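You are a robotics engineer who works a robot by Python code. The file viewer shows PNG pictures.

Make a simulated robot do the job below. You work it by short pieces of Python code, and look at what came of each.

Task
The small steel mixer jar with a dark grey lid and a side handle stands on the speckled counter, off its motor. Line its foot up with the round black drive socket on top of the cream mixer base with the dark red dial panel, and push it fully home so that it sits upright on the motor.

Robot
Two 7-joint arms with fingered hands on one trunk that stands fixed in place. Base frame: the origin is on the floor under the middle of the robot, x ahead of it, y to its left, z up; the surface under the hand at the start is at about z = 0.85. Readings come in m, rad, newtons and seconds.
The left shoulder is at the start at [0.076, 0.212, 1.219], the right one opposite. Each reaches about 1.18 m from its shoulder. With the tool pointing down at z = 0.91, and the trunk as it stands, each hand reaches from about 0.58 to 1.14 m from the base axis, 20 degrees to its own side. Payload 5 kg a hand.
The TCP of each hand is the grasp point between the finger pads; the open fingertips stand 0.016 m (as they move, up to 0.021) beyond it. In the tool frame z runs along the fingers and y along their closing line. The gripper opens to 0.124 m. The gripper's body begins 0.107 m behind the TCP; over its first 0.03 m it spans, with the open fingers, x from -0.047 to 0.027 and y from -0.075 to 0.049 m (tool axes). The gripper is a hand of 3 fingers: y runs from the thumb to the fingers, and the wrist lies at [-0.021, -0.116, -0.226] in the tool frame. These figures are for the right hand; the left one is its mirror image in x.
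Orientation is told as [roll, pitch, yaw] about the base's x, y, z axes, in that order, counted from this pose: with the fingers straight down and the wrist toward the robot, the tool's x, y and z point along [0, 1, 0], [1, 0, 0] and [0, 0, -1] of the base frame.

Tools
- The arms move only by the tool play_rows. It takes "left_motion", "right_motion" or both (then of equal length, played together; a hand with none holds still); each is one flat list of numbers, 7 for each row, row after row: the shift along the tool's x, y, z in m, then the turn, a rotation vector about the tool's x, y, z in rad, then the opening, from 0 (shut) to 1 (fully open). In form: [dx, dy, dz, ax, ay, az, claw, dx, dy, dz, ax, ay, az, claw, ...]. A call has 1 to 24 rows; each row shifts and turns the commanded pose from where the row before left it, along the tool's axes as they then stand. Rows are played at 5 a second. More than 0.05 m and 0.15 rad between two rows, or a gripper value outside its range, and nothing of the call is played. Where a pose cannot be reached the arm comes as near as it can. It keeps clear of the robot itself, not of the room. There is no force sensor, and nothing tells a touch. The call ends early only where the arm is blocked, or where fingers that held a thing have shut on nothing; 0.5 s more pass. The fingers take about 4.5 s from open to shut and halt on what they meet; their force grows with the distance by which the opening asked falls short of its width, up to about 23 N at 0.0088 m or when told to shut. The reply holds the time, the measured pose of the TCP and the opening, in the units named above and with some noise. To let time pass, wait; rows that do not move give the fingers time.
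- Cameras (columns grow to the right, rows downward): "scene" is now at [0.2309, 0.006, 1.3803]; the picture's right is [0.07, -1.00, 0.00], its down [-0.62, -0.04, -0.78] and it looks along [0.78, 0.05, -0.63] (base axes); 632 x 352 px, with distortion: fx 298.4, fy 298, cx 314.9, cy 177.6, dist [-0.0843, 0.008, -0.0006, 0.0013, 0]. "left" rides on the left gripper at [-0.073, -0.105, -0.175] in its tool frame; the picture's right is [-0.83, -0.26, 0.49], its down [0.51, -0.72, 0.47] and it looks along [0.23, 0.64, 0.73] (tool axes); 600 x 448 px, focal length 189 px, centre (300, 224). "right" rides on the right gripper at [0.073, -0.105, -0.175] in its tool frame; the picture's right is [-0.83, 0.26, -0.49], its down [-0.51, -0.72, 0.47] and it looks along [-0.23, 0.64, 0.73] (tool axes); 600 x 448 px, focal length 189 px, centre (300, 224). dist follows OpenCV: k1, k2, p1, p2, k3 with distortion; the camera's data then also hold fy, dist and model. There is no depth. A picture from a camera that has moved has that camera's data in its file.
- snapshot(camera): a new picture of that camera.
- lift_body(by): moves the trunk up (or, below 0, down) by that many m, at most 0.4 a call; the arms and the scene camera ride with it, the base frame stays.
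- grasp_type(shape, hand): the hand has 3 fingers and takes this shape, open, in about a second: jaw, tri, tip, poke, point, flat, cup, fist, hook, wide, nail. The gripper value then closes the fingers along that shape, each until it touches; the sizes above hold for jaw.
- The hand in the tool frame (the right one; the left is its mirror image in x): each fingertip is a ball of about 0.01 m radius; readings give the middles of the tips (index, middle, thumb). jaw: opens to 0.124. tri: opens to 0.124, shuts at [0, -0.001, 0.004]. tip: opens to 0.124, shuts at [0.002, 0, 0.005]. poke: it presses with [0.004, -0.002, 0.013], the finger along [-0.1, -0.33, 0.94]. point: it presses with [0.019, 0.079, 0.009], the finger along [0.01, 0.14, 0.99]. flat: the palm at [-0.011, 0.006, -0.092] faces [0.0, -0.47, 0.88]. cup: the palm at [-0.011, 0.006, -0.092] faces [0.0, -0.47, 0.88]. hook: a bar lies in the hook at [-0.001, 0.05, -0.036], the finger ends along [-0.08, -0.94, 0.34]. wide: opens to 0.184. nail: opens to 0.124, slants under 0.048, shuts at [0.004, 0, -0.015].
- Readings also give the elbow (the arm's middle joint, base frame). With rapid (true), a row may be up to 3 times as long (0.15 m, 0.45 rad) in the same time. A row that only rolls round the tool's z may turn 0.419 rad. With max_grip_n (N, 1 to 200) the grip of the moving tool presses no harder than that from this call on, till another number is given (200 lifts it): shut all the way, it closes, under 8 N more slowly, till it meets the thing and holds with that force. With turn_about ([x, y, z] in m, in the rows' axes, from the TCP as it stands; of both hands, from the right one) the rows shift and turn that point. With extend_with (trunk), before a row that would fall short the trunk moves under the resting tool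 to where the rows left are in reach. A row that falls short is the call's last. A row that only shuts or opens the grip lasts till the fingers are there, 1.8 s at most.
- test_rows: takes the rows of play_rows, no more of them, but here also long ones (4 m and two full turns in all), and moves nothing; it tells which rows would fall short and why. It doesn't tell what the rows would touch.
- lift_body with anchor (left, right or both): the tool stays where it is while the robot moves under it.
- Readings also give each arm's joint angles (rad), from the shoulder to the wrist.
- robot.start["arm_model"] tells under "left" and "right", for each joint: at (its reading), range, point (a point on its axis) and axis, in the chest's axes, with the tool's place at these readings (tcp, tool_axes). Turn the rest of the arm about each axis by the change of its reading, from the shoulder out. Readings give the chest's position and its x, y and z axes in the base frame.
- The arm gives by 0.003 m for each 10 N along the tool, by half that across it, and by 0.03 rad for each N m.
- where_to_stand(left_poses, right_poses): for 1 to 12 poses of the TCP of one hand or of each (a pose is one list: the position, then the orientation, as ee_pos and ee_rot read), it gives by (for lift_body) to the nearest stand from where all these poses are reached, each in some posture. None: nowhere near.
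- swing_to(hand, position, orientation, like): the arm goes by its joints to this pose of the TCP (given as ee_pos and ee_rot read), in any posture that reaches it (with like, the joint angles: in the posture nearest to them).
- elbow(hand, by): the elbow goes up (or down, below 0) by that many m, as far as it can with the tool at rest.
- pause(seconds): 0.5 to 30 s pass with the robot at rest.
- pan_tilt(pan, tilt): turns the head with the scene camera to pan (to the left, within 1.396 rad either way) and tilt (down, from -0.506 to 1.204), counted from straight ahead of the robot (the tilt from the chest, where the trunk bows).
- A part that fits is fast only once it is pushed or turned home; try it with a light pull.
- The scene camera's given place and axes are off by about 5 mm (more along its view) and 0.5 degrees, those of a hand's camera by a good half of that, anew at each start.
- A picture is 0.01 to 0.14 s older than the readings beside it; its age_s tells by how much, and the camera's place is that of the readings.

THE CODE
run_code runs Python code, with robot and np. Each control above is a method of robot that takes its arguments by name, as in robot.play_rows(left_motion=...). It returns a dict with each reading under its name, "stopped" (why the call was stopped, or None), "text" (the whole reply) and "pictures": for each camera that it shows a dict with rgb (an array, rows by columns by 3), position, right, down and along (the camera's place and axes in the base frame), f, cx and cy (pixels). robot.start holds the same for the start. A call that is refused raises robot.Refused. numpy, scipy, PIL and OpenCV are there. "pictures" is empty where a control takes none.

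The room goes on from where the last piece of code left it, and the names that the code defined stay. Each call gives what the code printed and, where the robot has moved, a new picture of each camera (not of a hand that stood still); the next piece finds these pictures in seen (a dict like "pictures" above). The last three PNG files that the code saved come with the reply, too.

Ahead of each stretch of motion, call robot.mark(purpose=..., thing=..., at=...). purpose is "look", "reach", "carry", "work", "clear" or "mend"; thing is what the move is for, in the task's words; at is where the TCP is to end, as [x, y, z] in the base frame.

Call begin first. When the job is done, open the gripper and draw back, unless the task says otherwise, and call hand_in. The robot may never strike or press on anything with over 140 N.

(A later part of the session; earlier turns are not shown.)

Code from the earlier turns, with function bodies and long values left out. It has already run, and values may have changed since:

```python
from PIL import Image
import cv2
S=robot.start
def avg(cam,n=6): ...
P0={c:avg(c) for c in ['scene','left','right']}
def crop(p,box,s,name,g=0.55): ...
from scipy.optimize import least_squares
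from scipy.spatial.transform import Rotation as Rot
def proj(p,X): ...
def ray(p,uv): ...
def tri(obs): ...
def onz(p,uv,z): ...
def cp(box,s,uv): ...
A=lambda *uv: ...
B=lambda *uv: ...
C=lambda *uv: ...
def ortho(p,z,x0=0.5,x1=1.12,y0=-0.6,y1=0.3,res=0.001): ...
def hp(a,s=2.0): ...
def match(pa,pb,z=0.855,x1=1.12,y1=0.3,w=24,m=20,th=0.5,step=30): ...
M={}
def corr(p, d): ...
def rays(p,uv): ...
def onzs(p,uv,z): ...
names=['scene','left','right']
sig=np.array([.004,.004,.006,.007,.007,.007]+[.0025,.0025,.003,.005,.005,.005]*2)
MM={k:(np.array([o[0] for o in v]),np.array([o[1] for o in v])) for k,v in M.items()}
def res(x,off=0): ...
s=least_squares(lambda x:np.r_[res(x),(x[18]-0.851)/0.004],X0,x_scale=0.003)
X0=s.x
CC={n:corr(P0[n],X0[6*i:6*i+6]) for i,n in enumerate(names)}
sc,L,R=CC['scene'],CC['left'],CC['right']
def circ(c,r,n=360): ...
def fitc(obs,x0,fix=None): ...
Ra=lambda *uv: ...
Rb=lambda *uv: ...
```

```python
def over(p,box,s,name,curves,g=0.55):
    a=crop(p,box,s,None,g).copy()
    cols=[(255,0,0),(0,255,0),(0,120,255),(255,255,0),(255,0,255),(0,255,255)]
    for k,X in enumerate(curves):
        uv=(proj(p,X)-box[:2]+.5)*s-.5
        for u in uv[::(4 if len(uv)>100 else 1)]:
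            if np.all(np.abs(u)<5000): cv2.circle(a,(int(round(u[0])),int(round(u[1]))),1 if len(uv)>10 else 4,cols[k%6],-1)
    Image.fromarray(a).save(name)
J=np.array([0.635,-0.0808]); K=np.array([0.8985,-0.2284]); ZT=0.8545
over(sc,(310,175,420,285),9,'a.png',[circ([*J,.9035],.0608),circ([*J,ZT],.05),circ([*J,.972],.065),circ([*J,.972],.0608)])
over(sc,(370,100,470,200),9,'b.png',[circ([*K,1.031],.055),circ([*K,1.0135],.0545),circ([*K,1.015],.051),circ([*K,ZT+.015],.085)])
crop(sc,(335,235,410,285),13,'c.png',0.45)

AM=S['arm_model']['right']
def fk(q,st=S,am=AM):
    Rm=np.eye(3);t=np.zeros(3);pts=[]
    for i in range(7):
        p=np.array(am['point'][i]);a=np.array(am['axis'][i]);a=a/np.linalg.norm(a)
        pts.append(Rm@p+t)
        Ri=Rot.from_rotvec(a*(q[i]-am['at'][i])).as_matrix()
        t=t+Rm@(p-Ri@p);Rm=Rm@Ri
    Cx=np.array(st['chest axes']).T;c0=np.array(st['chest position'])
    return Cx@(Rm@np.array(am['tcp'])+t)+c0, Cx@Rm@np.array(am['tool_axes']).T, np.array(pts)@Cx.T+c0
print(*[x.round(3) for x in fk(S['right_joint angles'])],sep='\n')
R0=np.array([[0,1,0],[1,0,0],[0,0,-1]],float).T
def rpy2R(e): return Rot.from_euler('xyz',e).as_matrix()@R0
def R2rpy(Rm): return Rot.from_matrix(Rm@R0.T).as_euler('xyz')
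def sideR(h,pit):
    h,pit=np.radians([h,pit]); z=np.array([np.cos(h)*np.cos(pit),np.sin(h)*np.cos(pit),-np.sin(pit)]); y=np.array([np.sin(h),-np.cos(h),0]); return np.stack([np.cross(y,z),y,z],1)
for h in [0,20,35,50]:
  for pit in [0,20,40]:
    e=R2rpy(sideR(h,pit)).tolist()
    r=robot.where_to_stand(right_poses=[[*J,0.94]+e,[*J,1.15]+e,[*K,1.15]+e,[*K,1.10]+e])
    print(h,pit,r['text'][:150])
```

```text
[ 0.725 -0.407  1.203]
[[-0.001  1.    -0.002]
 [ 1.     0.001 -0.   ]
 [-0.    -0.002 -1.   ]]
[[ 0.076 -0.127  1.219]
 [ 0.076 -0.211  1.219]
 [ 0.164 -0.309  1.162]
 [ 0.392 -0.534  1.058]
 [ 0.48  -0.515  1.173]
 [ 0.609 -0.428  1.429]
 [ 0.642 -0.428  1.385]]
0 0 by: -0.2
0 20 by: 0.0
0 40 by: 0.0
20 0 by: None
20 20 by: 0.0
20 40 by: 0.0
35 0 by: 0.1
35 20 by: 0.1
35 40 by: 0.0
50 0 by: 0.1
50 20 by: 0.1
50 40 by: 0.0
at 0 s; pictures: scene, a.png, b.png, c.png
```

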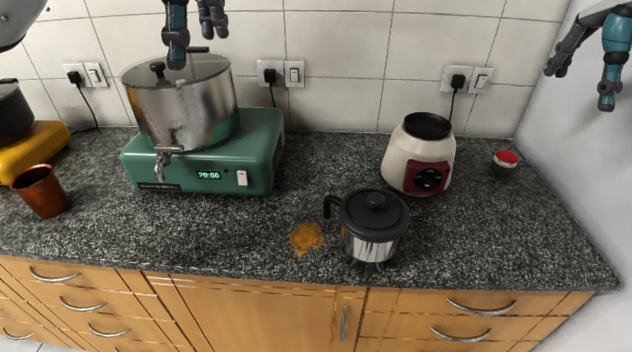

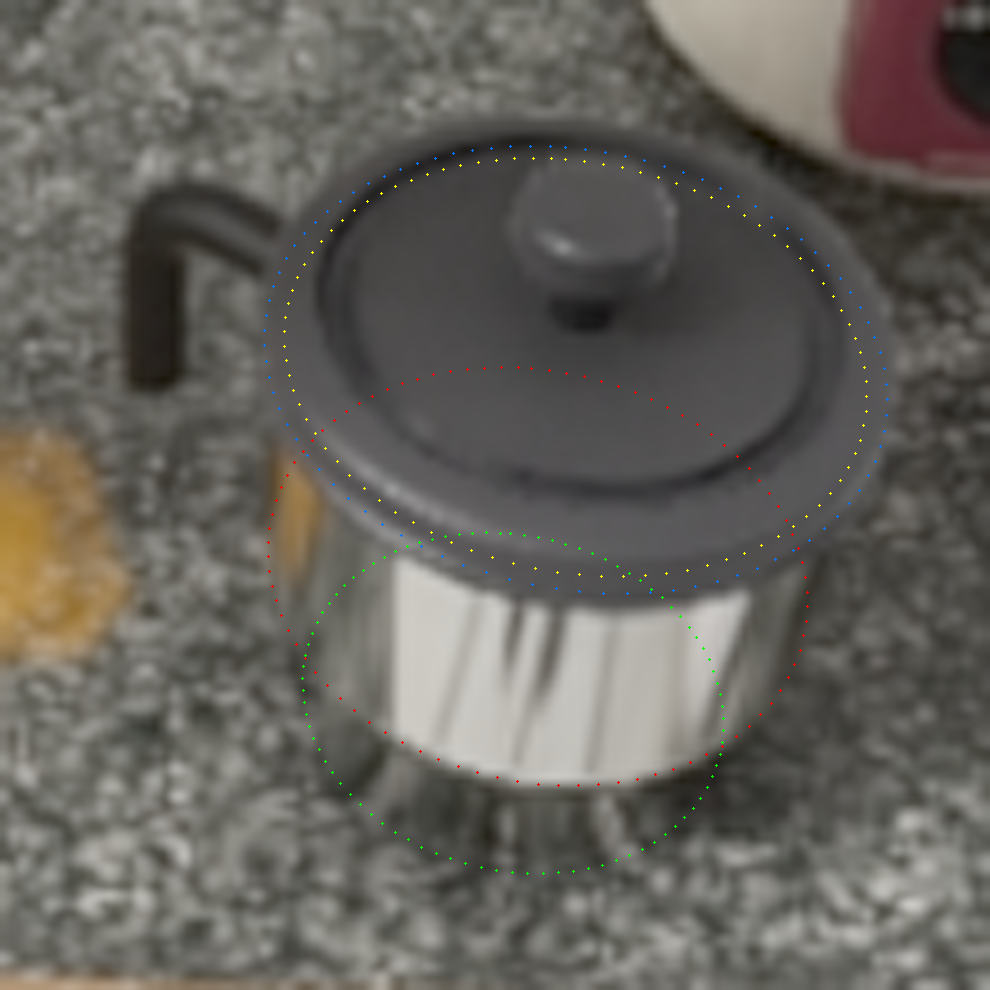

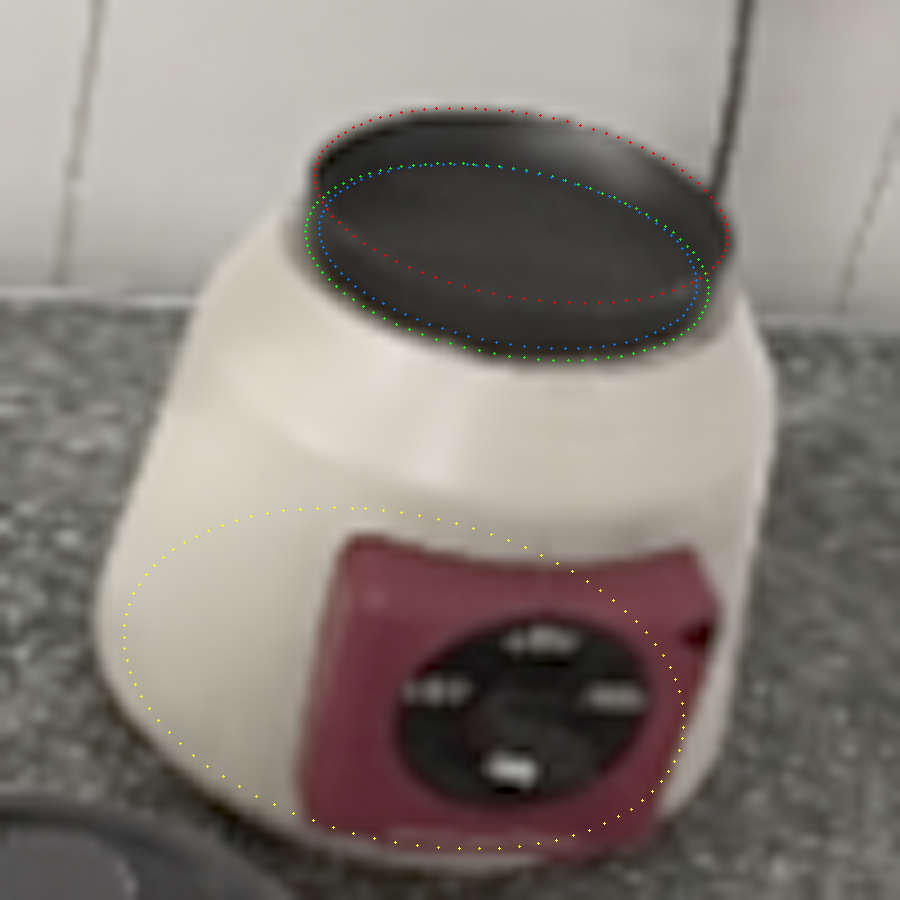

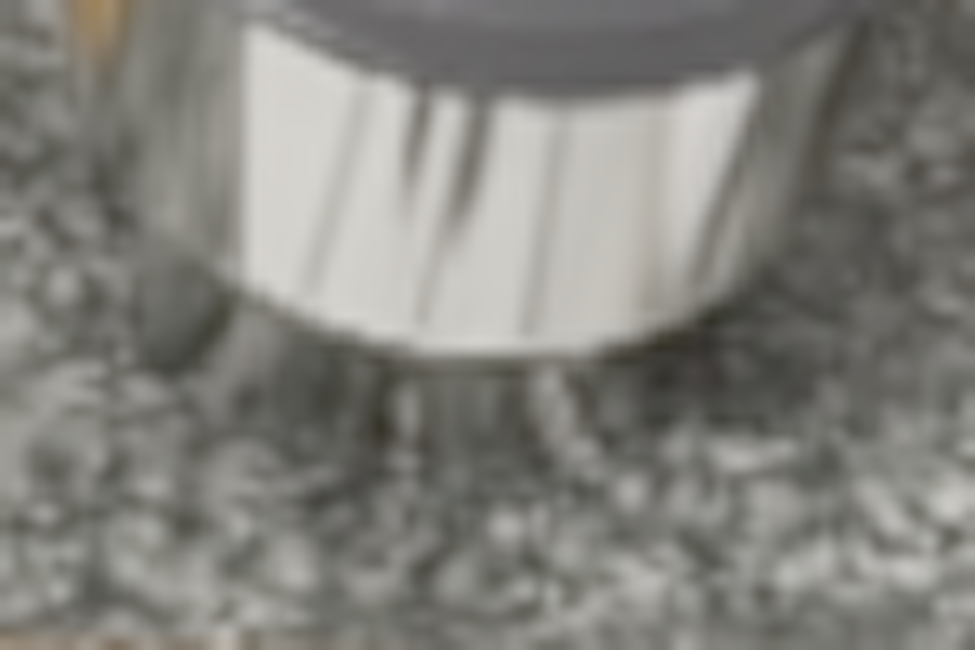

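```python
lo,hi=np.array(AM['range']).T
def ik(p,Rm,q0,w=0.002,ez=None):
    def f(q):
        a,b,pts=fk(q)
        r=[a-p,0.3*Rot.from_matrix(b@Rm.T).as_rotvec(),w*(q-q0)]
        if ez is not None: r.append([0.05*(pts[3][1]-ez)])
        return np.concatenate(r)
    s=least_squares(f,np.clip(q0,lo+1e-4,hi-1e-4),bounds=(lo,hi)); return s.x,np.linalg.norm(s.fun[:6])
q0=np.array(S['right_joint angles'])
for h in [10,25,40,55]:
  for pit in [15,30,45]:
    Rm=sideR(h,pit); q=np.array([0.5,0.5,0,2,0,0,0.])
    for nm,p in [('J',[*J,0.94]),('K',[*K,1.10])]:
        q,e=ik(np.array(p),Rm,q,w=0.0005,ez=-0.47); pts=fk(q)[2]
        print(h,pit,nm,q.round(2),round(e,4),'elb',pts[3].round(2),'wr',pts[5].round(2))
def rows_between(poses,p,Rm):
    out=[]
    for (pp,RR,g) in poses:
        out+=list(Rm.T@(np.array(pp)-p))+list(Rot.from_matrix(Rm.T@RR).as_rotvec())+[g]; p=np.array(pp);Rm=RR
    return [float(x) for x in out]
pc=np.array(S['right_ee_pos']);Rc=rpy2R(S['right_ee_rot'])
Rg=sideR(35,30)
r=robot.test_rows(right_motion=rows_between([(np.array([*J,0.94])-0.13*Rg[:,2],Rg,1),([*J,0.94],Rg,1),([*J,1.14],Rg,1),([*K,1.14],Rg,1),([*K,1.09],Rg,1)],pc,Rc))
print(r)
```

```text
10 15 J [ 1.12  0.55 -1.26  2.28 -0.68 -2.01  2.76] 0.0002 elb [ 0.33 -0.43  0.88] wr [ 0.39 -0.01  0.98]
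10 15 K [ 1.36  0.63 -0.81  1.91 -0.24 -1.54  2.55] 0.0 elb [ 0.4  -0.47  0.97] wr [ 0.66 -0.15  1.14]
10 30 J [ 0.94  0.4  -0.94  2.32 -0.63 -2.01  2.35] 0.0007 elb [ 0.29 -0.37  0.82] wr [ 0.41 -0.    1.03]
10 30 K [ 1.49  0.63 -0.85  1.87  0.01 -1.71  2.38] 0.0 elb [ 0.43 -0.47  1.02] wr [ 0.68 -0.15  1.19]
10 45 J [ 0.8   0.11 -0.65  2.29 -0.74 -2.01  1.84] 0.0017 elb [ 0.24 -0.24  0.77] wr [0.44 0.   1.08]
10 45 K [ 1.66  0.63 -0.95  1.78  0.27 -1.85  2.29] 0.0 elb [ 0.45 -0.47  1.08] wr [ 0.71 -0.14  1.24]
25 15 J [ 0.86  0.63 -0.99  2.37 -0.66 -1.58  2.61] 0.0 elb [ 0.24 -0.47  0.85] wr [ 0.38 -0.07  0.98]
25 15 K [ 1.18  0.61 -0.54  1.95 -0.1  -1.23  2.28] 0.0 elb [ 0.35 -0.47  0.92] wr [ 0.65 -0.22  1.14]
25 30 J [ 1.05  0.63 -1.05  2.4  -0.36 -1.82  2.47] 0.0 elb [ 0.3  -0.47  0.88] wr [ 0.4  -0.06  1.03]
25 30 K [ 1.31  0.61 -0.58  1.92  0.09 -1.46  2.09] 0.0 elb [ 0.39 -0.47  0.96] wr [ 0.66 -0.21  1.19]
25 45 J [ 1.05  0.51 -0.89  2.38 -0.2  -2.01  2.18] 0.0009 elb [ 0.32 -0.42  0.86] wr [ 0.43 -0.05  1.08]
25 45 K [ 1.48  0.62 -0.69  1.84  0.26 -1.67  1.97] 0.0 elb [ 0.43 -0.47  1.02] wr [ 0.69 -0.2   1.24]
40 15 J [ 0.6   0.61 -0.64  2.4  -0.47 -1.12  2.37] 0.0 elb [ 0.14 -0.47  0.82] wr [ 0.39 -0.14  0.98]
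40 15 K [ 1.09  0.6  -0.35  1.92  0.2  -0.98  1.96] 0.0 elb [ 0.33 -0.47  0.9 ] wr [ 0.65 -0.28  1.14]
40 30 J [ 0.76  0.62 -0.69  2.44 -0.24 -1.43  2.15] 0.0 elb [ 0.21 -0.47  0.84] wr [ 0.4  -0.12  1.03]
40 30 K [ 1.22  0.6  -0.4   1.9   0.31 -1.25  1.78] 0.0 elb [ 0.36 -0.47  0.94] wr [ 0.67 -0.27  1.19]
40 45 J [ 0.99  0.62 -0.8   2.43 -0.02 -1.74  2.06] 0.0 elb [ 0.29 -0.47  0.87] wr [ 0.43 -0.1   1.08]
40 45 K [ 1.38  0.61 -0.5   1.84  0.39 -1.5   1.67] 0.0 elb [ 0.4  -0.47  0.99] wr [ 0.69 -0.25  1.24]
55 15 J [ 0.48  0.6  -0.4   2.37 -0.07 -0.8   2.02] 0.0 elb [ 0.1  -0.47  0.82] wr [ 0.41 -0.2   0.98]
55 15 K [ 1.07  0.59 -0.23  1.83  0.65 -0.84  1.53] 0.0 elb [ 0.32 -0.47  0.9 ] wr [ 0.68 -0.34  1.14]
55 30 J [ 0.63  0.6  -0.44  2.42  0.08 -1.15  1.83] 0.0 elb [ 0.16 -0.47  0.82] wr [ 0.42 -0.18  1.03]
55 30 K [ 1.19  0.59 -0.27  1.82  0.63 -1.12  1.44] 0.0 elb [ 0.36 -0.47  0.93] wr [ 0.69 -0.33  1.19]
55 45 J [ 0.83  0.61 -0.55  2.42  0.17 -1.49  1.74] 0.0 elb [ 0.23 -0.47  0.85] wr [ 0.44 -0.16  1.08]
55 45 K [ 1.33  0.6  -0.38  1.78  0.61 -1.37  1.36] 0.0 elb [ 0.4  -0.47  0.97] wr [ 0.7  -0.3   1.24]
{'stopped': None, 'text': 'right hand would fall short: row 1, 2, 3, 4 (row 1: joint 4 at its end (1 is at the shoulder); short by 0.149 m and 0.559 rad; another posture of the arm reaches the last pose; with extend_with the robot looks for a place from which the rows are in reach)\nright fingertips at the last pose, as now bent (base frame): [[0.946, -0.281, 1.095], [0.937, -0.289, 1.073], [0.859, -0.168, 1.088]]', 'right hand would fall short': 'row 1, 2, 3, 4 (row 1: joint 4 at its end (1 is at the shoulder); short by 0.149 m and 0.559 rad; another posture of the arm reaches the last pose; with extend_with the robot looks for a place from which the rows are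 in reach)', 'right fingertips at the last pose, as now bent (base frame)': [[0.946, -0.281, 1.095], [0.937, -0.289, 1.073], [0.859, -0.168, 1.088]], 'pictures': {}}
at 0 s; pictures: scene
```

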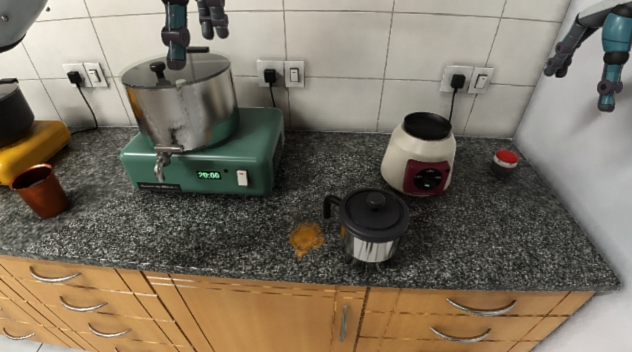

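```python
crop(sc,(530,0,632,120),8,'a.png',0.6)
for h,pit,h2 in [(60,20,50),(70,20,50),(70,30,50),(80,20,55)]:
    Rg=sideR(h,pit);Rk=sideR(h2,pit)
    poses=[(np.array([*J,0.94])-0.11*Rg[:,2],Rg,1),([*J,0.94],Rg,1),([*J,1.0],Rg,1),([*(J+(K-J)*0.3),1.14],Rg,1),([*K,1.14],Rk,1),([*K,1.09],Rk,1)]
    r=robot.test_rows(right_motion=rows_between(poses,pc,Rc))
    print(h,pit,r['text'])
    q=np.array([0.9,0.6,-0.3,2.2,0.5,-1,1.5])
    for p,Rm,_ in poses:
        q,e=ik(np.array(p),Rm,q,w=0.0005,ez=-0.47); pts=fk(q)[2]
        print('   ',q.round(2),round(e,4),'elb',pts[3].round(2),'wr',pts[5].round(2))
```

```text
60 20 every row is in reach
right fingertips at the last pose, as now bent (base frame): [[0.958, -0.268, 1.096], [0.954, -0.275, 1.072], [0.845, -0.18, 1.089]]
    [ 0.29  0.57  0.04  2.5   0.52 -0.86  1.51] 0.0 elb [ 0.03 -0.47  0.82] wr [ 0.37 -0.3   1.03]
    [ 0.51  0.6  -0.34  2.37  0.16 -0.84  1.8 ] 0.0 elb [ 0.11 -0.47  0.82] wr [ 0.43 -0.21  1.  ]
    [ 0.61  0.6  -0.32  2.44  0.24 -0.99  1.79] 0.0 elb [ 0.15 -0.47  0.82] wr [ 0.43 -0.21  1.06]
    [ 0.97  0.59 -0.21  2.33  0.55 -1.22  1.7 ] 0.0 elb [ 0.29 -0.47  0.87] wr [ 0.5  -0.26  1.2 ]
    [ 1.17  0.59 -0.26  1.87  0.53 -1.04  1.64] 0.0 elb [ 0.35 -0.47  0.92] wr [ 0.67 -0.32  1.2 ]
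    [ 1.09  0.59 -0.27  1.86  0.49 -0.95  1.64] 0.0 elb [ 0.33 -0.47  0.9 ] wr [ 0.67 -0.32  1.15]
70 20 every row is in reach
right fingertips at the last pose, as now bent (base frame): [[0.958, -0.268, 1.096], [0.954, -0.275, 1.072], [0.845, -0.18, 1.089]]
    [ 0.35  0.56  0.12  2.38  0.9  -0.87  1.19] 0.0 elb [ 0.05 -0.47  0.82] wr [ 0.42 -0.34  1.03]
    [ 0.51  0.59 -0.25  2.31  0.53 -0.77  1.47] 0.0 elb [ 0.11 -0.47  0.82] wr [ 0.45 -0.25  1.  ]
    [ 0.6   0.59 -0.22  2.38  0.57 -0.91  1.52] 0.0 elb [ 0.15 -0.47  0.82] wr [ 0.45 -0.25  1.06]
    [ 0.96  0.58 -0.13  2.25  0.81 -1.15  1.49] 0.0 elb [ 0.29 -0.47  0.87] wr [ 0.53 -0.29  1.2 ]
    [ 1.17  0.59 -0.26  1.87  0.53 -1.04  1.63] 0.0 elb [ 0.35 -0.47  0.92] wr [ 0.67 -0.32  1.2 ]
    [ 1.09  0.59 -0.27  1.86  0.49 -0.95  1.64] 0.0 elb [ 0.33 -0.47  0.9 ] wr [ 0.67 -0.32  1.15]
70 30 every row is in reach
right fingertips at the last pose, as now bent (base frame): [[0.959, -0.267, 1.095], [0.952, -0.277, 1.073], [0.845, -0.18, 1.088]]
    [ 0.49  0.57  0.08  2.43  0.8  -1.13  1.24] 0.0 elb [ 0.11 -0.47  0.82] wr [ 0.42 -0.32  1.09]
    [ 0.59  0.59 -0.27  2.35  0.5  -0.99  1.44] 0.0 elb [ 0.15 -0.47  0.82] wr [ 0.46 -0.23  1.03]
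    [ 0.7   0.59 -0.25  2.4   0.55 -1.14  1.48] 0.0 elb [ 0.19 -0.47  0.83] wr [ 0.46 -0.23  1.09]
    [ 1.06  0.59 -0.18  2.25  0.8  -1.35  1.44] 0.0 elb [ 0.32 -0.47  0.9 ] wr [ 0.53 -0.28  1.23]
    [ 1.26  0.59 -0.31  1.85  0.54 -1.22  1.56] 0.0 elb [ 0.38 -0.47  0.95] wr [ 0.68 -0.31  1.23]
    [ 1.18  0.59 -0.31  1.85  0.51 -1.14  1.56] 0.0 elb [ 0.35 -0.47  0.93] wr [ 0.68 -0.31  1.18]
80 20 every row is in reach
right fingertips at the last pose, as now bent (base frame): [[0.961, -0.263, 1.096], [0.958, -0.27, 1.072], [0.841, -0.185, 1.088]]
    [ 0.45  0.56  0.13  2.25  1.2  -0.95  0.92] 0.0 elb [ 0.09 -0.47  0.82] wr [ 0.46 -0.38  1.03]
    [ 0.54  0.59 -0.19  2.24  0.9  -0.77  1.14] 0.0 elb [ 0.13 -0.47  0.82] wr [ 0.48 -0.28  1.  ]
    [ 0.62  0.58 -0.16  2.3   0.9  -0.9   1.23] 0.0 elb [ 0.16 -0.47  0.82] wr [ 0.48 -0.28  1.06]
    [ 0.98  0.58 -0.1   2.16  1.06 -1.14  1.27] 0.0 elb [ 0.29 -0.47  0.88] wr [ 0.56 -0.32  1.2 ]
    [ 1.17  0.59 -0.23  1.84  0.66 -1.01  1.51] 0.0 elb [ 0.35 -0.47  0.92] wr [ 0.68 -0.34  1.2 ]
    [ 1.1   0.59 -0.24  1.82  0.64 -0.92  1.5 ] 0.0 elb [ 0.33 -0.47  0.91] wr [ 0.68 -0.34  1.15]
at 0 s; pictures: scene, a.png
```

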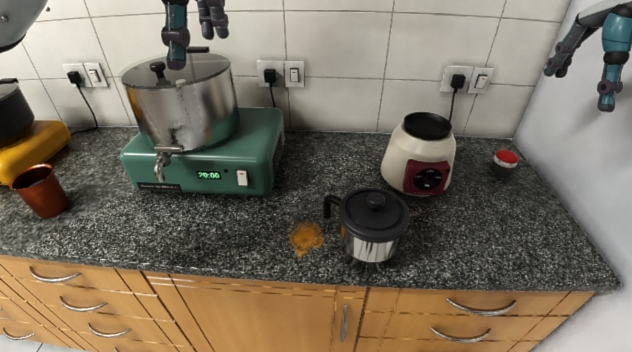

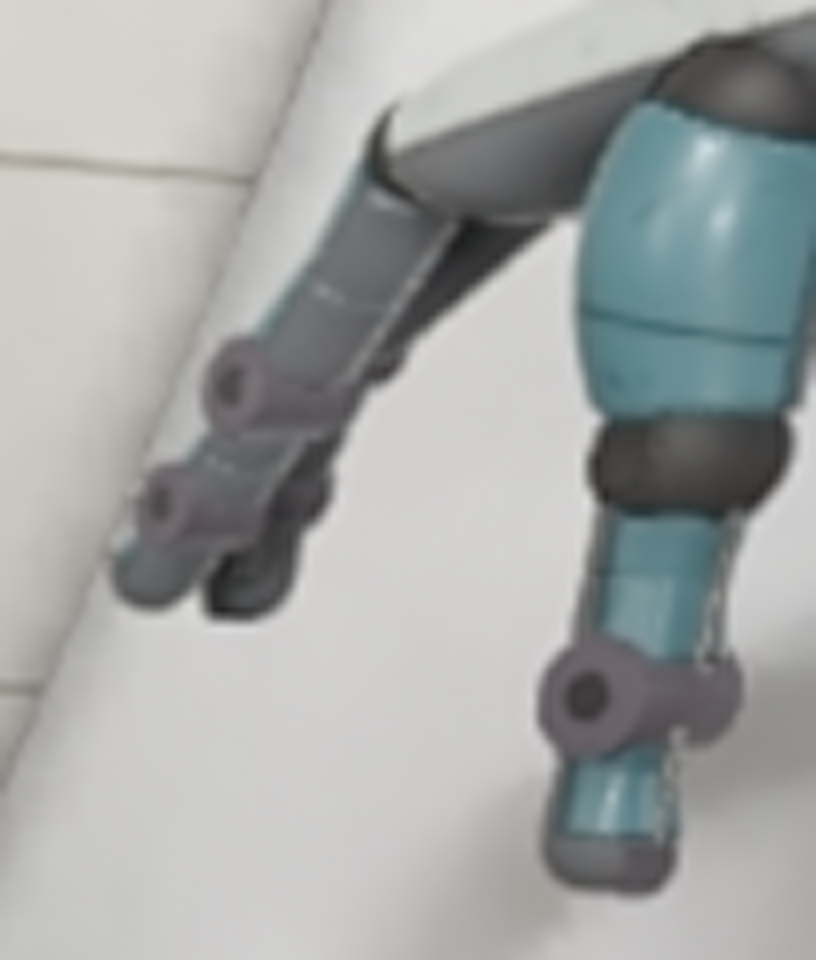

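```python
H=lambda *uv:cp((530,0),8,uv)
def tool(X): return (Rc.T@(np.array(X)-pc)).round(4)
def onplane(p,uv,n,p0):
    d=ray(p,uv); return p['position']+d*((p0-p['position'])@n)/(d@n)
for nm,uv,x in [('idx tip',(155,572),.009),('idx dip',(195,515),.009),('idx pip',(280,400),.009),('idx mcp',(420,180),.009)]:
    print(nm,tool(onplane(sc,H(*uv),Rc[:,0],pc+Rc[:,0]*x)))
for nm,a,b in [('th tip',(610,850),(281,338)),('th ip',(630,697),(297,322)),('th mcp',(690,465),(325,300)),('th base',(760,110),(390,238))]:
    X,e=tri([(sc,H(*a)),(R,b)]); print(nm,tool(X),e)
crop(R,(255,150,420,360),5,'a.png',0.6)
```

```text
idx tip [0.009  0.0717 0.0021]
idx dip [ 0.009   0.0666 -0.0133]
idx pip [ 0.009   0.0554 -0.0429]
idx mcp [ 0.009   0.0422 -0.092 ]
th tip [-0.0001 -0.0751  0.0015] [array([0.3, 0.1]), array([-0.2, -0.4])]
th ip [ 0.002  -0.0644 -0.0243] [array([0.8, 0.1]), array([-0.7, -1.2])]
th mcp [ 0.0059 -0.0552 -0.0646] [array([1. , 0.1]), array([-1.1, -1.7])]
th base [ 0.0093 -0.0349 -0.1208] [array([0.4, 0.1]), array([-0.6, -0.9])]
at 0 s; pictures: a.png
```

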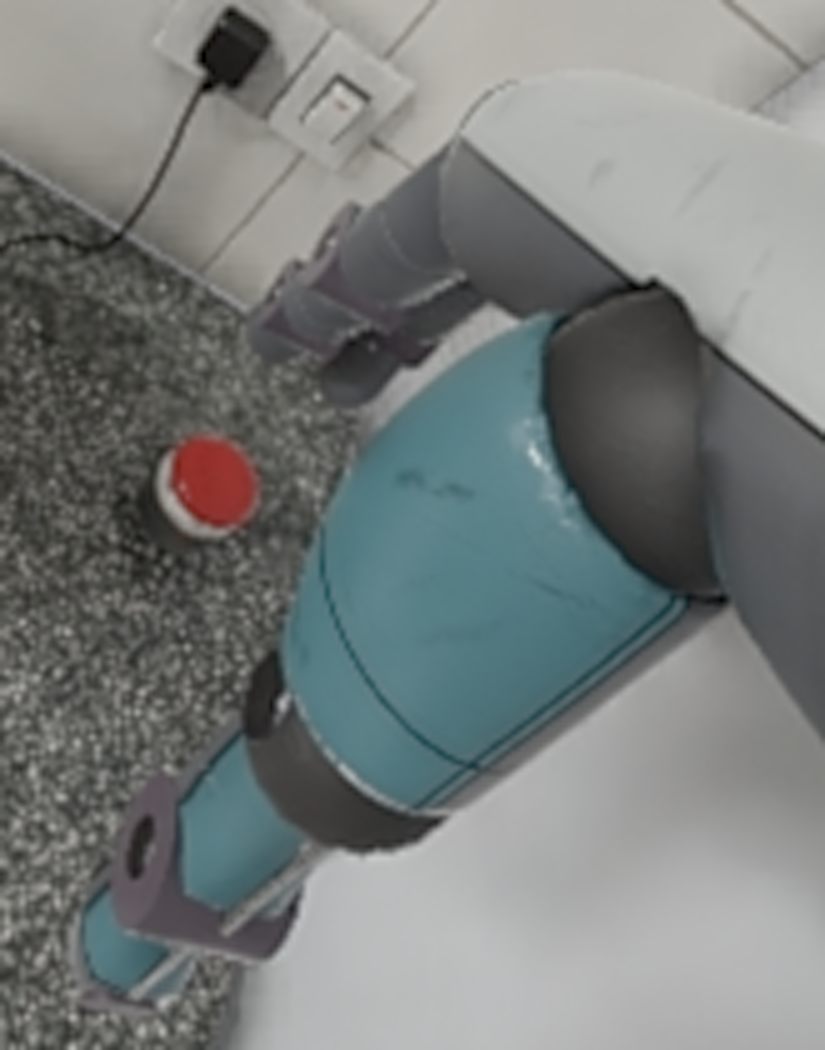

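```python
from scipy.spatial.transform import Slerp
def bez(P,t):
    P=[np.array(p,float) for p in P]
    while len(P)>1: P=[a*(1-t)+b*t for a,b in zip(P[:-1],P[1:])]
    return P[0]
def slerp(Ra_,Rb_,t): return Ra_@Rot.from_rotvec(t*Rot.from_matrix(Ra_.T@Rb_).as_rotvec()).as_matrix()
Rg=sideR(72,12)
G=np.array([*J,0.9385])-0.004*Rg[:,2]
pre=G-0.10*Rg[:,2]
n=18
ctrl=[pc,pc+[-0.08,0.03,-0.10],pre-0.10*Rg[:,2]+[0.01,0,0.01],pre]
ts=[(lambda u:0.5*u+0.5*(3*u*u-2*u**3))((i+1)/n) for i in range(n)]
path=[(bez(ctrl,t),slerp(Rc,Rg,t),1.0) for t in ts]
q=q0.copy()
for p,Rm,_ in path:
    q,e=ik(p,Rm,q); pts=fk(q)[2]
    print(p.round(3),q.round(2),round(e,4),'elb',pts[3].round(2),'wr',pts[5].round(2),'th',(p-Rm[:,1]*.105-.02*Rm[:,2]).round(2),'fi',(p+Rm[:,1]*.11-.02*Rm[:,2]).round(2))
rows=rows_between(path,pc,Rc); a=np.array(rows).reshape(-1,7)
print(np.linalg.norm(a[:,:3],axis=1).max(),np.linalg.norm(a[:,3:6],axis=1).max())
Rk=sideR(55,12)
print(robot.test_rows(right_motion=rows_between(path+[(G,Rg,1),(G+[0,0,.08],Rg,1),(G+[.05,-.03,.2],Rg,1),([*K,1.14],Rk,1),([*K,1.08],Rk,1)],pc,Rc))['text'])
```

```text
[ 0.717 -0.406  1.196] [ 1.46  0.75 -0.1   1.87  0.88 -2.    0.35] 0.0 elb [ 0.38 -0.53  1.04] wr [ 0.6  -0.44  1.42] th [ 0.61 -0.41  1.21] fi [ 0.83 -0.41  1.22]
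[ 0.708 -0.401  1.183] [ 1.4   0.74 -0.05  1.91  0.9  -1.99  0.39] 0.0 elb [ 0.37 -0.53  1.03] wr [ 0.59 -0.44  1.4 ] th [ 0.6 -0.4  1.2] fi [ 0.82 -0.41  1.2 ]
[ 0.697 -0.395  1.169] [ 1.33  0.73  0.02  1.95  0.92 -1.98  0.43] 0.0 elb [ 0.36 -0.53  1.  ] wr [ 0.57 -0.45  1.39] th [ 0.59 -0.39  1.19] fi [ 0.81 -0.4   1.19]
[ 0.685 -0.387  1.152] [ 1.25  0.7   0.09  2.    0.94 -1.96  0.48] 0.0 elb [ 0.35 -0.52  0.98] wr [ 0.56 -0.45  1.36] th [ 0.58 -0.39  1.17] fi [ 0.79 -0.4   1.18]
[ 0.673 -0.376  1.134] [ 1.17  0.67  0.16  2.04  0.96 -1.94  0.52] 0.0 elb [ 0.33 -0.51  0.95] wr [ 0.54 -0.46  1.34] th [ 0.57 -0.38  1.15] fi [ 0.78 -0.39  1.16]
[ 0.66  -0.364  1.115] [ 1.09  0.62  0.23  2.09  0.97 -1.91  0.56] 0.0 elb [ 0.32 -0.5   0.92] wr [ 0.53 -0.46  1.31] th [ 0.55 -0.36  1.13] fi [ 0.77 -0.38  1.14]
[ 0.648 -0.35   1.096] [ 1.01  0.57  0.3   2.14  0.98 -1.88  0.59] 0.0 elb [ 0.3  -0.48  0.89] wr [ 0.51 -0.46  1.28] th [ 0.54 -0.35  1.11] fi [ 0.76 -0.37  1.12]
[ 0.637 -0.334  1.076] [ 0.93  0.5   0.35  2.19  0.99 -1.84  0.62] 0.0 elb [ 0.28 -0.45  0.86] wr [ 0.49 -0.46  1.25] th [ 0.53 -0.33  1.09] fi [ 0.74 -0.36  1.1 ]
[ 0.627 -0.317  1.057] [ 0.86  0.43  0.4   2.23  0.99 -1.8   0.64] 0.0 elb [ 0.26 -0.42  0.83] wr [ 0.48 -0.45  1.21] th [ 0.52 -0.31  1.07] fi [ 0.73 -0.35  1.08]
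[ 0.618 -0.299  1.039] [ 0.8   0.35  0.44  2.26  0.99 -1.75  0.65] 0.0 elb [ 0.24 -0.39  0.8 ] wr [ 0.47 -0.45  1.18] th [ 0.51 -0.29  1.05] fi [ 0.72 -0.33  1.06]
[ 0.611 -0.28   1.022] [ 0.73  0.27  0.46  2.29  0.99 -1.7   0.66] 0.0 elb [ 0.21 -0.36  0.78] wr [ 0.45 -0.44  1.15] th [ 0.5  -0.27  1.03] fi [ 0.71 -0.32  1.04]
[ 0.605 -0.262  1.007] [ 0.68  0.2   0.48  2.31  0.99 -1.64  0.66] 0.0 elb [ 0.19 -0.32  0.77] wr [ 0.44 -0.43  1.11] th [ 0.5  -0.25  1.01] fi [ 0.71 -0.3   1.02]
[ 0.602 -0.244  0.994] [ 0.63  0.12  0.49  2.32  1.   -1.58  0.65] 0.0 elb [ 0.17 -0.29  0.75] wr [ 0.44 -0.41  1.08] th [ 0.5  -0.24  1.  ] fi [ 0.7  -0.29  1.01]
[ 0.6   -0.227  0.983] [ 0.59  0.05  0.49  2.32  1.   -1.53  0.65] 0.0 elb [ 0.15 -0.25  0.75] wr [ 0.43 -0.4   1.06] th [ 0.49 -0.22  0.99] fi [ 0.7  -0.27  1.  ]
[ 0.6   -0.212  0.975] [ 0.56 -0.01  0.49  2.32  1.01 -1.48  0.63] 0.0 elb [ 0.14 -0.22  0.74] wr [ 0.43 -0.39  1.03] th [ 0.49 -0.2   0.98] fi [ 0.7  -0.26  0.98]
[ 0.6   -0.198  0.968] [ 0.54 -0.06  0.48  2.31  1.01 -1.44  0.62] 0.0 elb [ 0.13 -0.2   0.74] wr [ 0.42 -0.38  1.01] th [ 0.49 -0.19  0.97] fi [ 0.7  -0.25  0.98]
[ 0.602 -0.187  0.963] [ 0.52 -0.11  0.48  2.31  1.02 -1.4   0.61] 0.0 elb [ 0.12 -0.17  0.74] wr [ 0.42 -0.37  1.  ] th [ 0.5  -0.17  0.97] fi [ 0.7  -0.24  0.97]
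[ 0.604 -0.178  0.96 ] [ 0.51 -0.15  0.47  2.3   1.03 -1.37  0.6 ] 0.0 elb [ 0.11 -0.16  0.74] wr [ 0.42 -0.36  0.99] th [ 0.5  -0.16  0.96] fi [ 0.7  -0.23  0.96]
0.027666502619886686 0.09647263332968478
every row is in reach
right fingertips at the last pose, as now bent (base frame): [[0.96, -0.264, 1.087], [0.959, -0.268, 1.062], [0.841, -0.185, 1.079]]
at 0 s; pictures: scene
```

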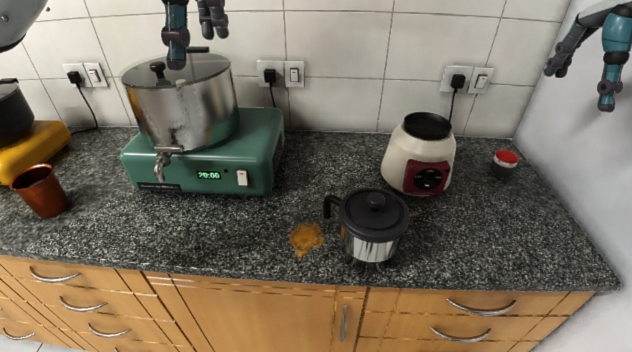

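```python
cmd=[pc.copy(),Rc.copy()]
def play(poses,**kw):
    global last
    r=robot.play_rows(right_motion=rows_between(poses,cmd[0],cmd[1]),**kw)
    cmd[0]=np.array(poses[-1][0],float);cmd[1]=poses[-1][1].copy(); last=r
    Rm=rpy2R(r['right_ee_rot'])
    print('t',r['time_s'],'stopped',r['stopped'],'pos',r['right_ee_pos'],'err mm',((np.array(r['right_ee_pos'])-cmd[0])*1000).round(1),'rot err',Rot.from_matrix(Rm@cmd[1].T).as_rotvec().round(3),'gap',r['right_finger_gap'])
    print('  elbow',r['right_elbow'],'q',r['right_joint angles'],'tips',r['right_fingertips'],'chest',r['chest position'])
    return r
robot.mark(purpose='reach',thing='small steel mixer jar',at=G.round(4).tolist())
r=robot.grasp_type(shape='wide',hand='right'); print(r['right_fingertips'],r['right_finger_gap'])
r1=play(path[:8])
if r1['stopped'] is None and r1['right_elbow'][1]>-0.525:
    r2=play(path[8:])
```

```text
[[0.0097, 0.1, -0.0181], [-0.0151, 0.0993, -0.0172], [0.0004, -0.1019, -0.019]] 0.1828
t 1.9 stopped stopped in row 3 (right hand): the arm was blocked; the commanded pose is now the measured one pos [0.7159, -0.4017, 1.1934] err mm [ 79.  -67.7 117.5] rot err [-0.529  0.086  0.109] gap 0.1835
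  elbow [0.3738, -0.5517, 1.0522] q [1.459, 0.801, -0.152, 1.88, 0.937, -1.953, 0.407] tips [[0.0086, 0.1009, -0.0189], [-0.0159, 0.101, -0.0177], [0.0006, -0.1033, -0.0197]] chest [0.0578, 0.001, 1.2287]
at 2 s; pictures: scene, right
```

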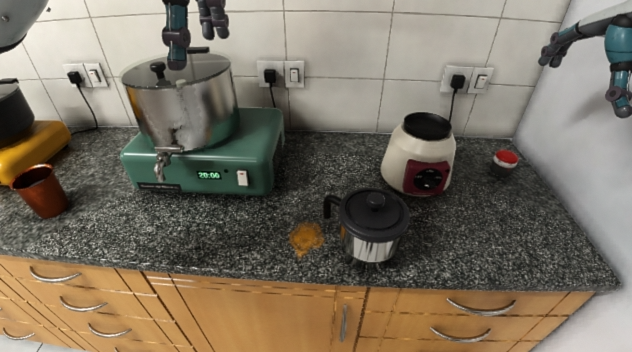

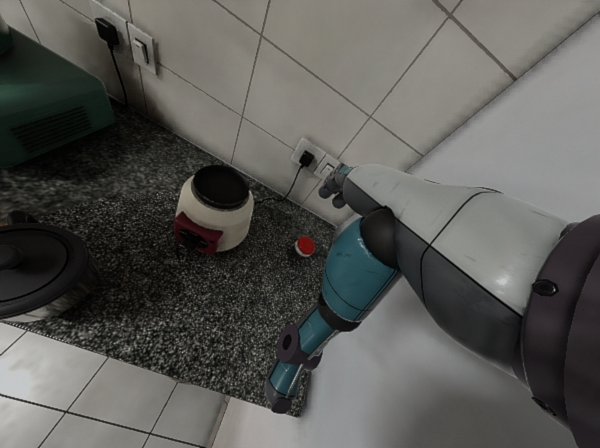

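```python
print(r1['text'])
qa=np.array(r1['right_joint angles'])
pre2=G-0.115*Rg[:,2]+[0,0,0.005]
for ez in [-0.42,-0.35]:
    qb,e=ik(pre2,Rg,np.array([0.4,0.4,0.2,2.3,0.9,-1,1.0]),w=0.0005,ez=ez); print(ez,qb.round(3),e)
    for t in np.linspace(0,1,11):
        p,Rm,pts=fk(qa*(1-t)+qb*t)
        print('  ',p.round(3),'elb',pts[3].round(3),'fa',pts[4].round(2),'wr',pts[5].round(2),'th',(p-Rm[:,1]*.105-.02*Rm[:,2]).round(2),'fi',(p+Rm[:,1]*.11-.02*Rm[:,2]).round(2))
```

```text
time_s: 1.9
left_ee_pos: [0.6413, 0.1863, 1.2744]
left_ee_rot: [0.0, -0.001, 0.0]
left_finger_gap: 0.1238
left_shape: jaw
left_fingertips: [[-0.0097, 0.0709, 0.004], [0.016, 0.0714, 0.0046], [-0.0004, -0.0724, 0.0024]]
left_joint angles: [1.974, 0.777, -0.745, 2.077, 1.213, -2.009, 1.002]
left_elbow: [0.4318, 0.5288, 1.2098]
right_ee_pos: [0.7159, -0.4017, 1.1934]
right_ee_rot: [0.052, -0.004, -0.005]
right_finger_gap: 0.1835
right_shape: wide
right_fingertips: [[0.0086, 0.1009, -0.0189], [-0.0159, 0.101, -0.0177], [0.0006, -0.1033, -0.0197]]
right_joint angles: [1.459, 0.801, -0.152, 1.88, 0.937, -1.953, 0.407]
right_elbow: [0.3738, -0.5517, 1.0522]
right joints allow a turn about the tool's z of: [2.618, -3.142]
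trunk travel left (down, up): [-0.414, 0.149]
chest position: [0.0578, 0.001, 1.2287]
chest axes: [[0.8771, -0.0002, -0.4804], [0.0001, 1.0, -0.0002], [0.4804, 0.0001, 0.8771]]
head pan, tilt: [0.068, 0.677]
stopped in row 3 (right hand): the arm was blocked; the commanded pose is now the measured one
-0.42 [ 0.313  0.437  0.202  2.306  1.135 -0.824  0.945] 5.96114518661117e-07
   [ 0.716 -0.401  1.193] elb [ 0.372 -0.551  1.054] fa [ 0.46 -0.53  1.17] wr [ 0.6  -0.43  1.42] th [ 0.61 -0.4   1.21] fi [ 0.83 -0.4   1.21]
   [ 0.727 -0.363  1.15 ] elb [ 0.359 -0.539  1.014] fa [ 0.46 -0.52  1.12] wr [ 0.6  -0.42  1.36] th [ 0.62 -0.37  1.17] fi [ 0.84 -0.36  1.17]
   [ 0.73  -0.326  1.111] elb [ 0.341 -0.527  0.975] fa [ 0.44 -0.5   1.08] wr [ 0.6  -0.41  1.31] th [ 0.62 -0.33  1.12] fi [ 0.84 -0.33  1.14]
   [ 0.727 -0.291  1.076] elb [ 0.318 -0.515  0.938] fa [ 0.43 -0.49  1.03] wr [ 0.6  -0.4   1.26] th [ 0.62 -0.3   1.08] fi [ 0.83 -0.3   1.11]
   [ 0.718 -0.26   1.046] elb [ 0.289 -0.502  0.903] fa [ 0.4  -0.48  0.99] wr [ 0.58 -0.39  1.22] th [ 0.61 -0.27  1.05] fi [ 0.83 -0.27  1.08]
   [ 0.704 -0.234  1.022] elb [ 0.255 -0.489  0.872] fa [ 0.37 -0.47  0.96] wr [ 0.57 -0.39  1.17] th [ 0.6  -0.24  1.02] fi [ 0.81 -0.25  1.05]
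   [ 0.687 -0.213  1.003] elb [ 0.216 -0.476  0.845] fa [ 0.34 -0.46  0.92] wr [ 0.54 -0.38  1.13] th [ 0.58 -0.22  1.  ] fi [ 0.79 -0.23  1.03]
   [ 0.668 -0.198  0.988] elb [ 0.174 -0.462  0.822] fa [ 0.3  -0.45  0.89] wr [ 0.52 -0.38  1.09] th [ 0.56 -0.2   0.99] fi [ 0.77 -0.23  1.01]
   [ 0.646 -0.189  0.978] elb [ 0.128 -0.449  0.805] fa [ 0.26 -0.44  0.87] wr [ 0.49 -0.37  1.05] th [ 0.54 -0.19  0.98] fi [ 0.75 -0.23  1.  ]
   [ 0.623 -0.187  0.972] elb [ 0.08  -0.434  0.794] fa [ 0.21 -0.43  0.85] wr [ 0.46 -0.37  1.02] th [ 0.52 -0.18  0.97] fi [ 0.72 -0.23  0.98]
   [ 0.599 -0.192  0.968] elb [ 0.03 -0.42  0.79] fa [ 0.17 -0.41  0.84] wr [ 0.42 -0.37  0.99] th [ 0.49 -0.18  0.97] fi [ 0.7  -0.24  0.97]
-0.35 [ 0.355  0.274  0.278  2.306  1.131 -0.987  0.848] 5.897514949145205e-07
   [ 0.716 -0.401  1.193] elb [ 0.372 -0.551  1.054] fa [ 0.46 -0.53  1.17] wr [ 0.6  -0.43  1.42] th [ 0.61 -0.4   1.21] fi [ 0.83 -0.4   1.21]
   [ 0.726 -0.358  1.152] elb [ 0.364 -0.534  1.012] fa [ 0.46 -0.51  1.12] wr [ 0.6  -0.42  1.37] th [ 0.62 -0.36  1.17] fi [ 0.83 -0.36  1.18]
   [ 0.728 -0.318  1.114] elb [ 0.35  -0.516  0.97 ] fa [ 0.45 -0.49  1.07] wr [ 0.6  -0.41  1.32] th [ 0.62 -0.33  1.13] fi [ 0.84 -0.32  1.14]
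   [ 0.723 -0.281  1.081] elb [ 0.33  -0.497  0.929] fa [ 0.43 -0.48  1.03] wr [ 0.6  -0.4   1.27] th [ 0.62 -0.29  1.09] fi [ 0.83 -0.28  1.11]
   [ 0.714 -0.248  1.052] elb [ 0.303 -0.478  0.891] fa [ 0.41 -0.46  0.99] wr [ 0.59 -0.39  1.22] th [ 0.61 -0.26  1.06] fi [ 0.82 -0.25  1.08]
   [ 0.7   -0.222  1.029] elb [ 0.27  -0.458  0.857] fa [ 0.38 -0.45  0.95] wr [ 0.57 -0.38  1.18] th [ 0.59 -0.24  1.03] fi [ 0.81 -0.23  1.06]
   [ 0.683 -0.201  1.01 ] elb [ 0.233 -0.437  0.826] fa [ 0.35 -0.43  0.91] wr [ 0.55 -0.38  1.13] th [ 0.58 -0.21  1.01] fi [ 0.79 -0.22  1.04]
   [ 0.664 -0.188  0.995] elb [ 0.19  -0.416  0.801] fa [ 0.31 -0.41  0.88] wr [ 0.52 -0.37  1.09] th [ 0.56 -0.2   1.  ] fi [ 0.77 -0.21  1.02]
   [ 0.644 -0.182  0.984] elb [ 0.144 -0.395  0.781] fa [ 0.27 -0.4   0.85] wr [ 0.49 -0.37  1.06] th [ 0.54 -0.18  0.98] fi [ 0.75 -0.22  1.  ]
   [ 0.622 -0.183  0.975] elb [ 0.095 -0.373  0.768] fa [ 0.22 -0.38  0.83] wr [ 0.46 -0.37  1.02] th [ 0.52 -0.18  0.98] fi [ 0.72 -0.23  0.99]
   [ 0.599 -0.192  0.968] elb [ 0.043 -0.35   0.761] fa [ 0.18 -0.37  0.82] wr [ 0.42 -0.37  0.99] th [ 0.49 -0.18  0.97] fi [ 0.7  -0.24  0.97]
at 2 s; pictures: none, as the robot has not moved
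```

```python
pre3=G-0.13*Rg[:,2]+[0,0,0.025]
qb,e=ik(pre3,Rg,np.array([0.4,0.4,0.2,2.3,0.9,-1,1.0]),w=0.0005,ez=-0.39); print(qb.round(3),e)
robot.mark(purpose='reach',thing='small steel mixer jar',at=G.round(4).tolist())
r=robot.swing_to(hand='right',position=pre3.tolist(),orientation=R2rpy(Rg).tolist(),like=qb.tolist())
print(r['text']); last=r
cmd=[pre3.copy(),Rg.copy()]; print(pre3,R2rpy(Rg))
```

```text
[ 0.353  0.362  0.289  2.329  1.159 -0.96   0.923] 5.370989018199835e-07
time_s: 4.1
left_ee_pos: [0.6413, 0.1883, 1.2741]
left_ee_rot: [-0.002, -0.001, 0.0]
left_finger_gap: 0.1238
left_shape: jaw
left_fingertips: [[-0.0097, 0.0709, 0.004], [0.016, 0.0714, 0.0046], [-0.0004, -0.0724, 0.0024]]
left_joint angles: [1.976, 0.777, -0.745, 2.075, 1.215, -2.011, 1.002]
left_elbow: [0.4318, 0.5288, 1.2098]
right_ee_pos: [0.7257, -0.3919, 1.1755]
right_ee_rot: [0.094, -0.035, -0.039]
right_finger_gap: 0.1834
right_shape: wide
right_fingertips: [[0.0086, 0.1009, -0.0189], [-0.0159, 0.101, -0.0177], [0.0006, -0.1033, -0.0197]]
right_joint angles: [1.4, 0.763, -0.105, 1.901, 0.89, -1.923, 0.428]
right_elbow: [0.3651, -0.5385, 1.0287]
trunk travel left (down, up): [-0.414, 0.15]
chest position: [0.0583, 0.0023, 1.2289]
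chest axes: [[0.8768, -0.0008, -0.4808], [0.0, 1.0, -0.0016], [0.4808, 0.0014, 0.8768]]
head pan, tilt: [0.068, 0.677]
stopped (right hand): the arm was blocked; the commanded pose is now the measured one
[ 0.59449659 -0.20545667  0.99136017] [ 1.36135682  0.         -0.31415927]
at 4 s; pictures: scene, right
```

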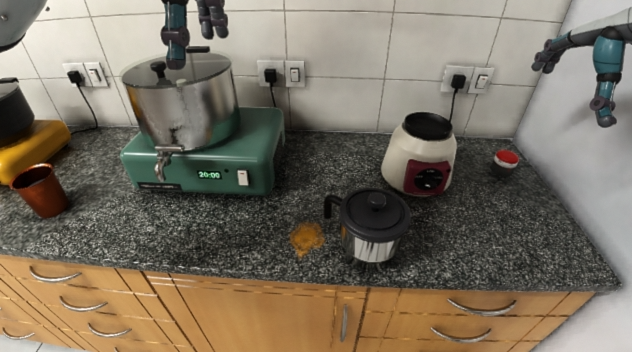

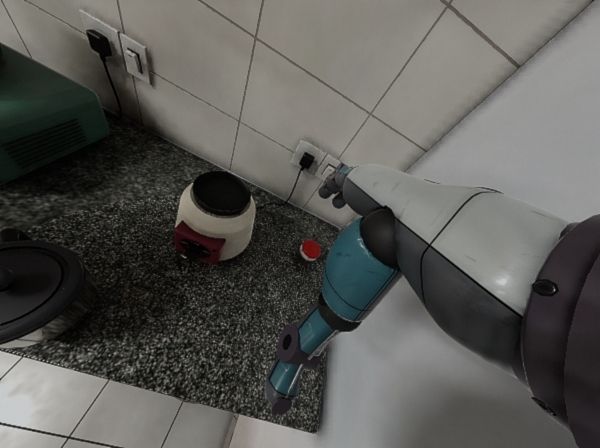

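```python
robot.mark(purpose='look',thing='right arm and the wall beside it',at=last['right_ee_pos'])
r=robot.pan_tilt(pan=-1.05,tilt=0.3)
print(r['text'])
p=avg('scene',3); PW=p
crop(p,(0,0,632,352),2,'a.png',0.9)
```

```text
time_s: 5.8
left_ee_pos: [0.6407, 0.1852, 1.2744]
left_ee_rot: [0.0, -0.001, 0.0]
left_finger_gap: 0.1238
left_shape: jaw
left_fingertips: [[-0.0097, 0.0709, 0.004], [0.016, 0.0714, 0.0046], [-0.0004, -0.0724, 0.0024]]
left_joint angles: [1.976, 0.777, -0.745, 2.075, 1.215, -2.011, 1.002]
left_elbow: [0.4318, 0.5288, 1.2098]
right_ee_pos: [0.7241, -0.3933, 1.1745]
right_ee_rot: [0.095, -0.034, -0.04]
right_finger_gap: 0.1834
right_shape: wide
right_fingertips: [[0.0086, 0.1009, -0.0189], [-0.0159, 0.101, -0.0177], [0.0006, -0.1033, -0.0197]]
right_joint angles: [1.401, 0.763, -0.106, 1.901, 0.89, -1.923, 0.429]
right_elbow: [0.3651, -0.5385, 1.0287]
trunk travel left (down, up): [-0.414, 0.15]
chest position: [0.0596, 0.0002, 1.2288]
chest axes: [[0.8768, 0.0, -0.4809], [0.0, 1.0, 0.0], [0.4809, 0.0, 0.8768]]
head pan, tilt: [-1.051, 0.302]
at 6 s; pictures: scene, a.png
```

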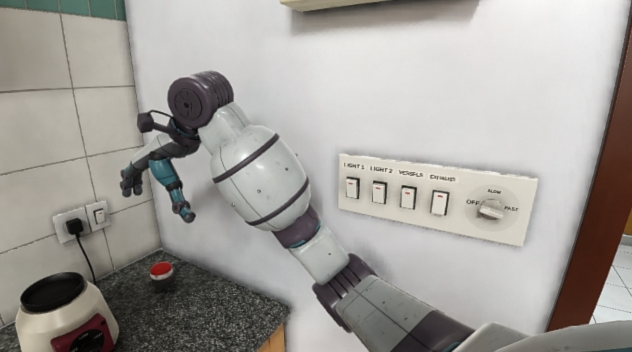

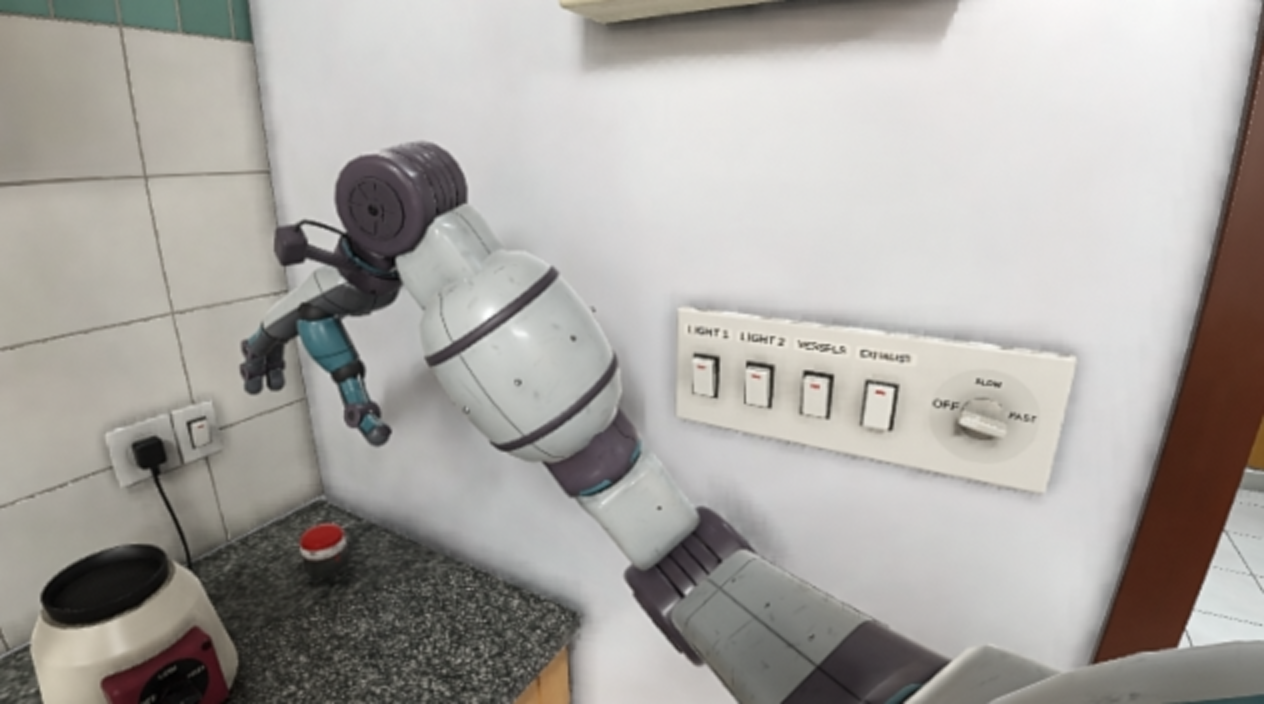

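```python
last=r
pw=corr(PW,X0[:6])
for uv in [(290,308),(162,248)]: print(onz(pw,uv,ZT))
for uv in [(339,154),(537,178),(522,245),(338,208)]: print(onplane(pw,uv,np.array([0,1.,0]),np.array([0,-0.615,0])).round(3))
qa=np.array(r['right_joint angles']); p_,R_,pts=fk(qa)
q=qa.copy()
for ez in [-0.53,-0.51,-0.49,-0.47,-0.45]:
    q,e=ik(p_,R_,q,w=0.0002,ez=ez); print(q.round(3),round(e,4),fk(q)[2][3].round(3))
crop(PW,(270,200,430,352),6,'a.png',1.0)
crop(PW,(330,140,550,255),5,'b.png',1.0)
```

```text
[ 0.5618 -0.6056  0.8545]
[ 1.1354 -0.6174  0.8545]
[ 0.435 -0.615  1.282]
[ 0.1   -0.615  1.284]
[ 0.099 -0.615  1.169]
[ 0.434 -0.615  1.166]
[ 1.398  0.736 -0.082  1.901  0.864 -1.945  0.409] 0.0 [ 0.376 -0.53   1.024]
[ 1.393  0.678 -0.033  1.901  0.806 -1.992  0.363] 0.0 [ 0.389 -0.51   1.012]
[ 1.392  0.658 -0.017  1.901  0.786 -2.007  0.347] 0.0001 [ 0.393 -0.503  1.009]
[ 1.392  0.657 -0.016  1.901  0.785 -2.007  0.347] 0.0001 [ 0.393 -0.503  1.008]
[ 1.392  0.657 -0.016  1.901  0.785 -2.007  0.346] 0.0002 [ 0.393 -0.503  1.008]
at 6 s; pictures: a.png, b.png
```

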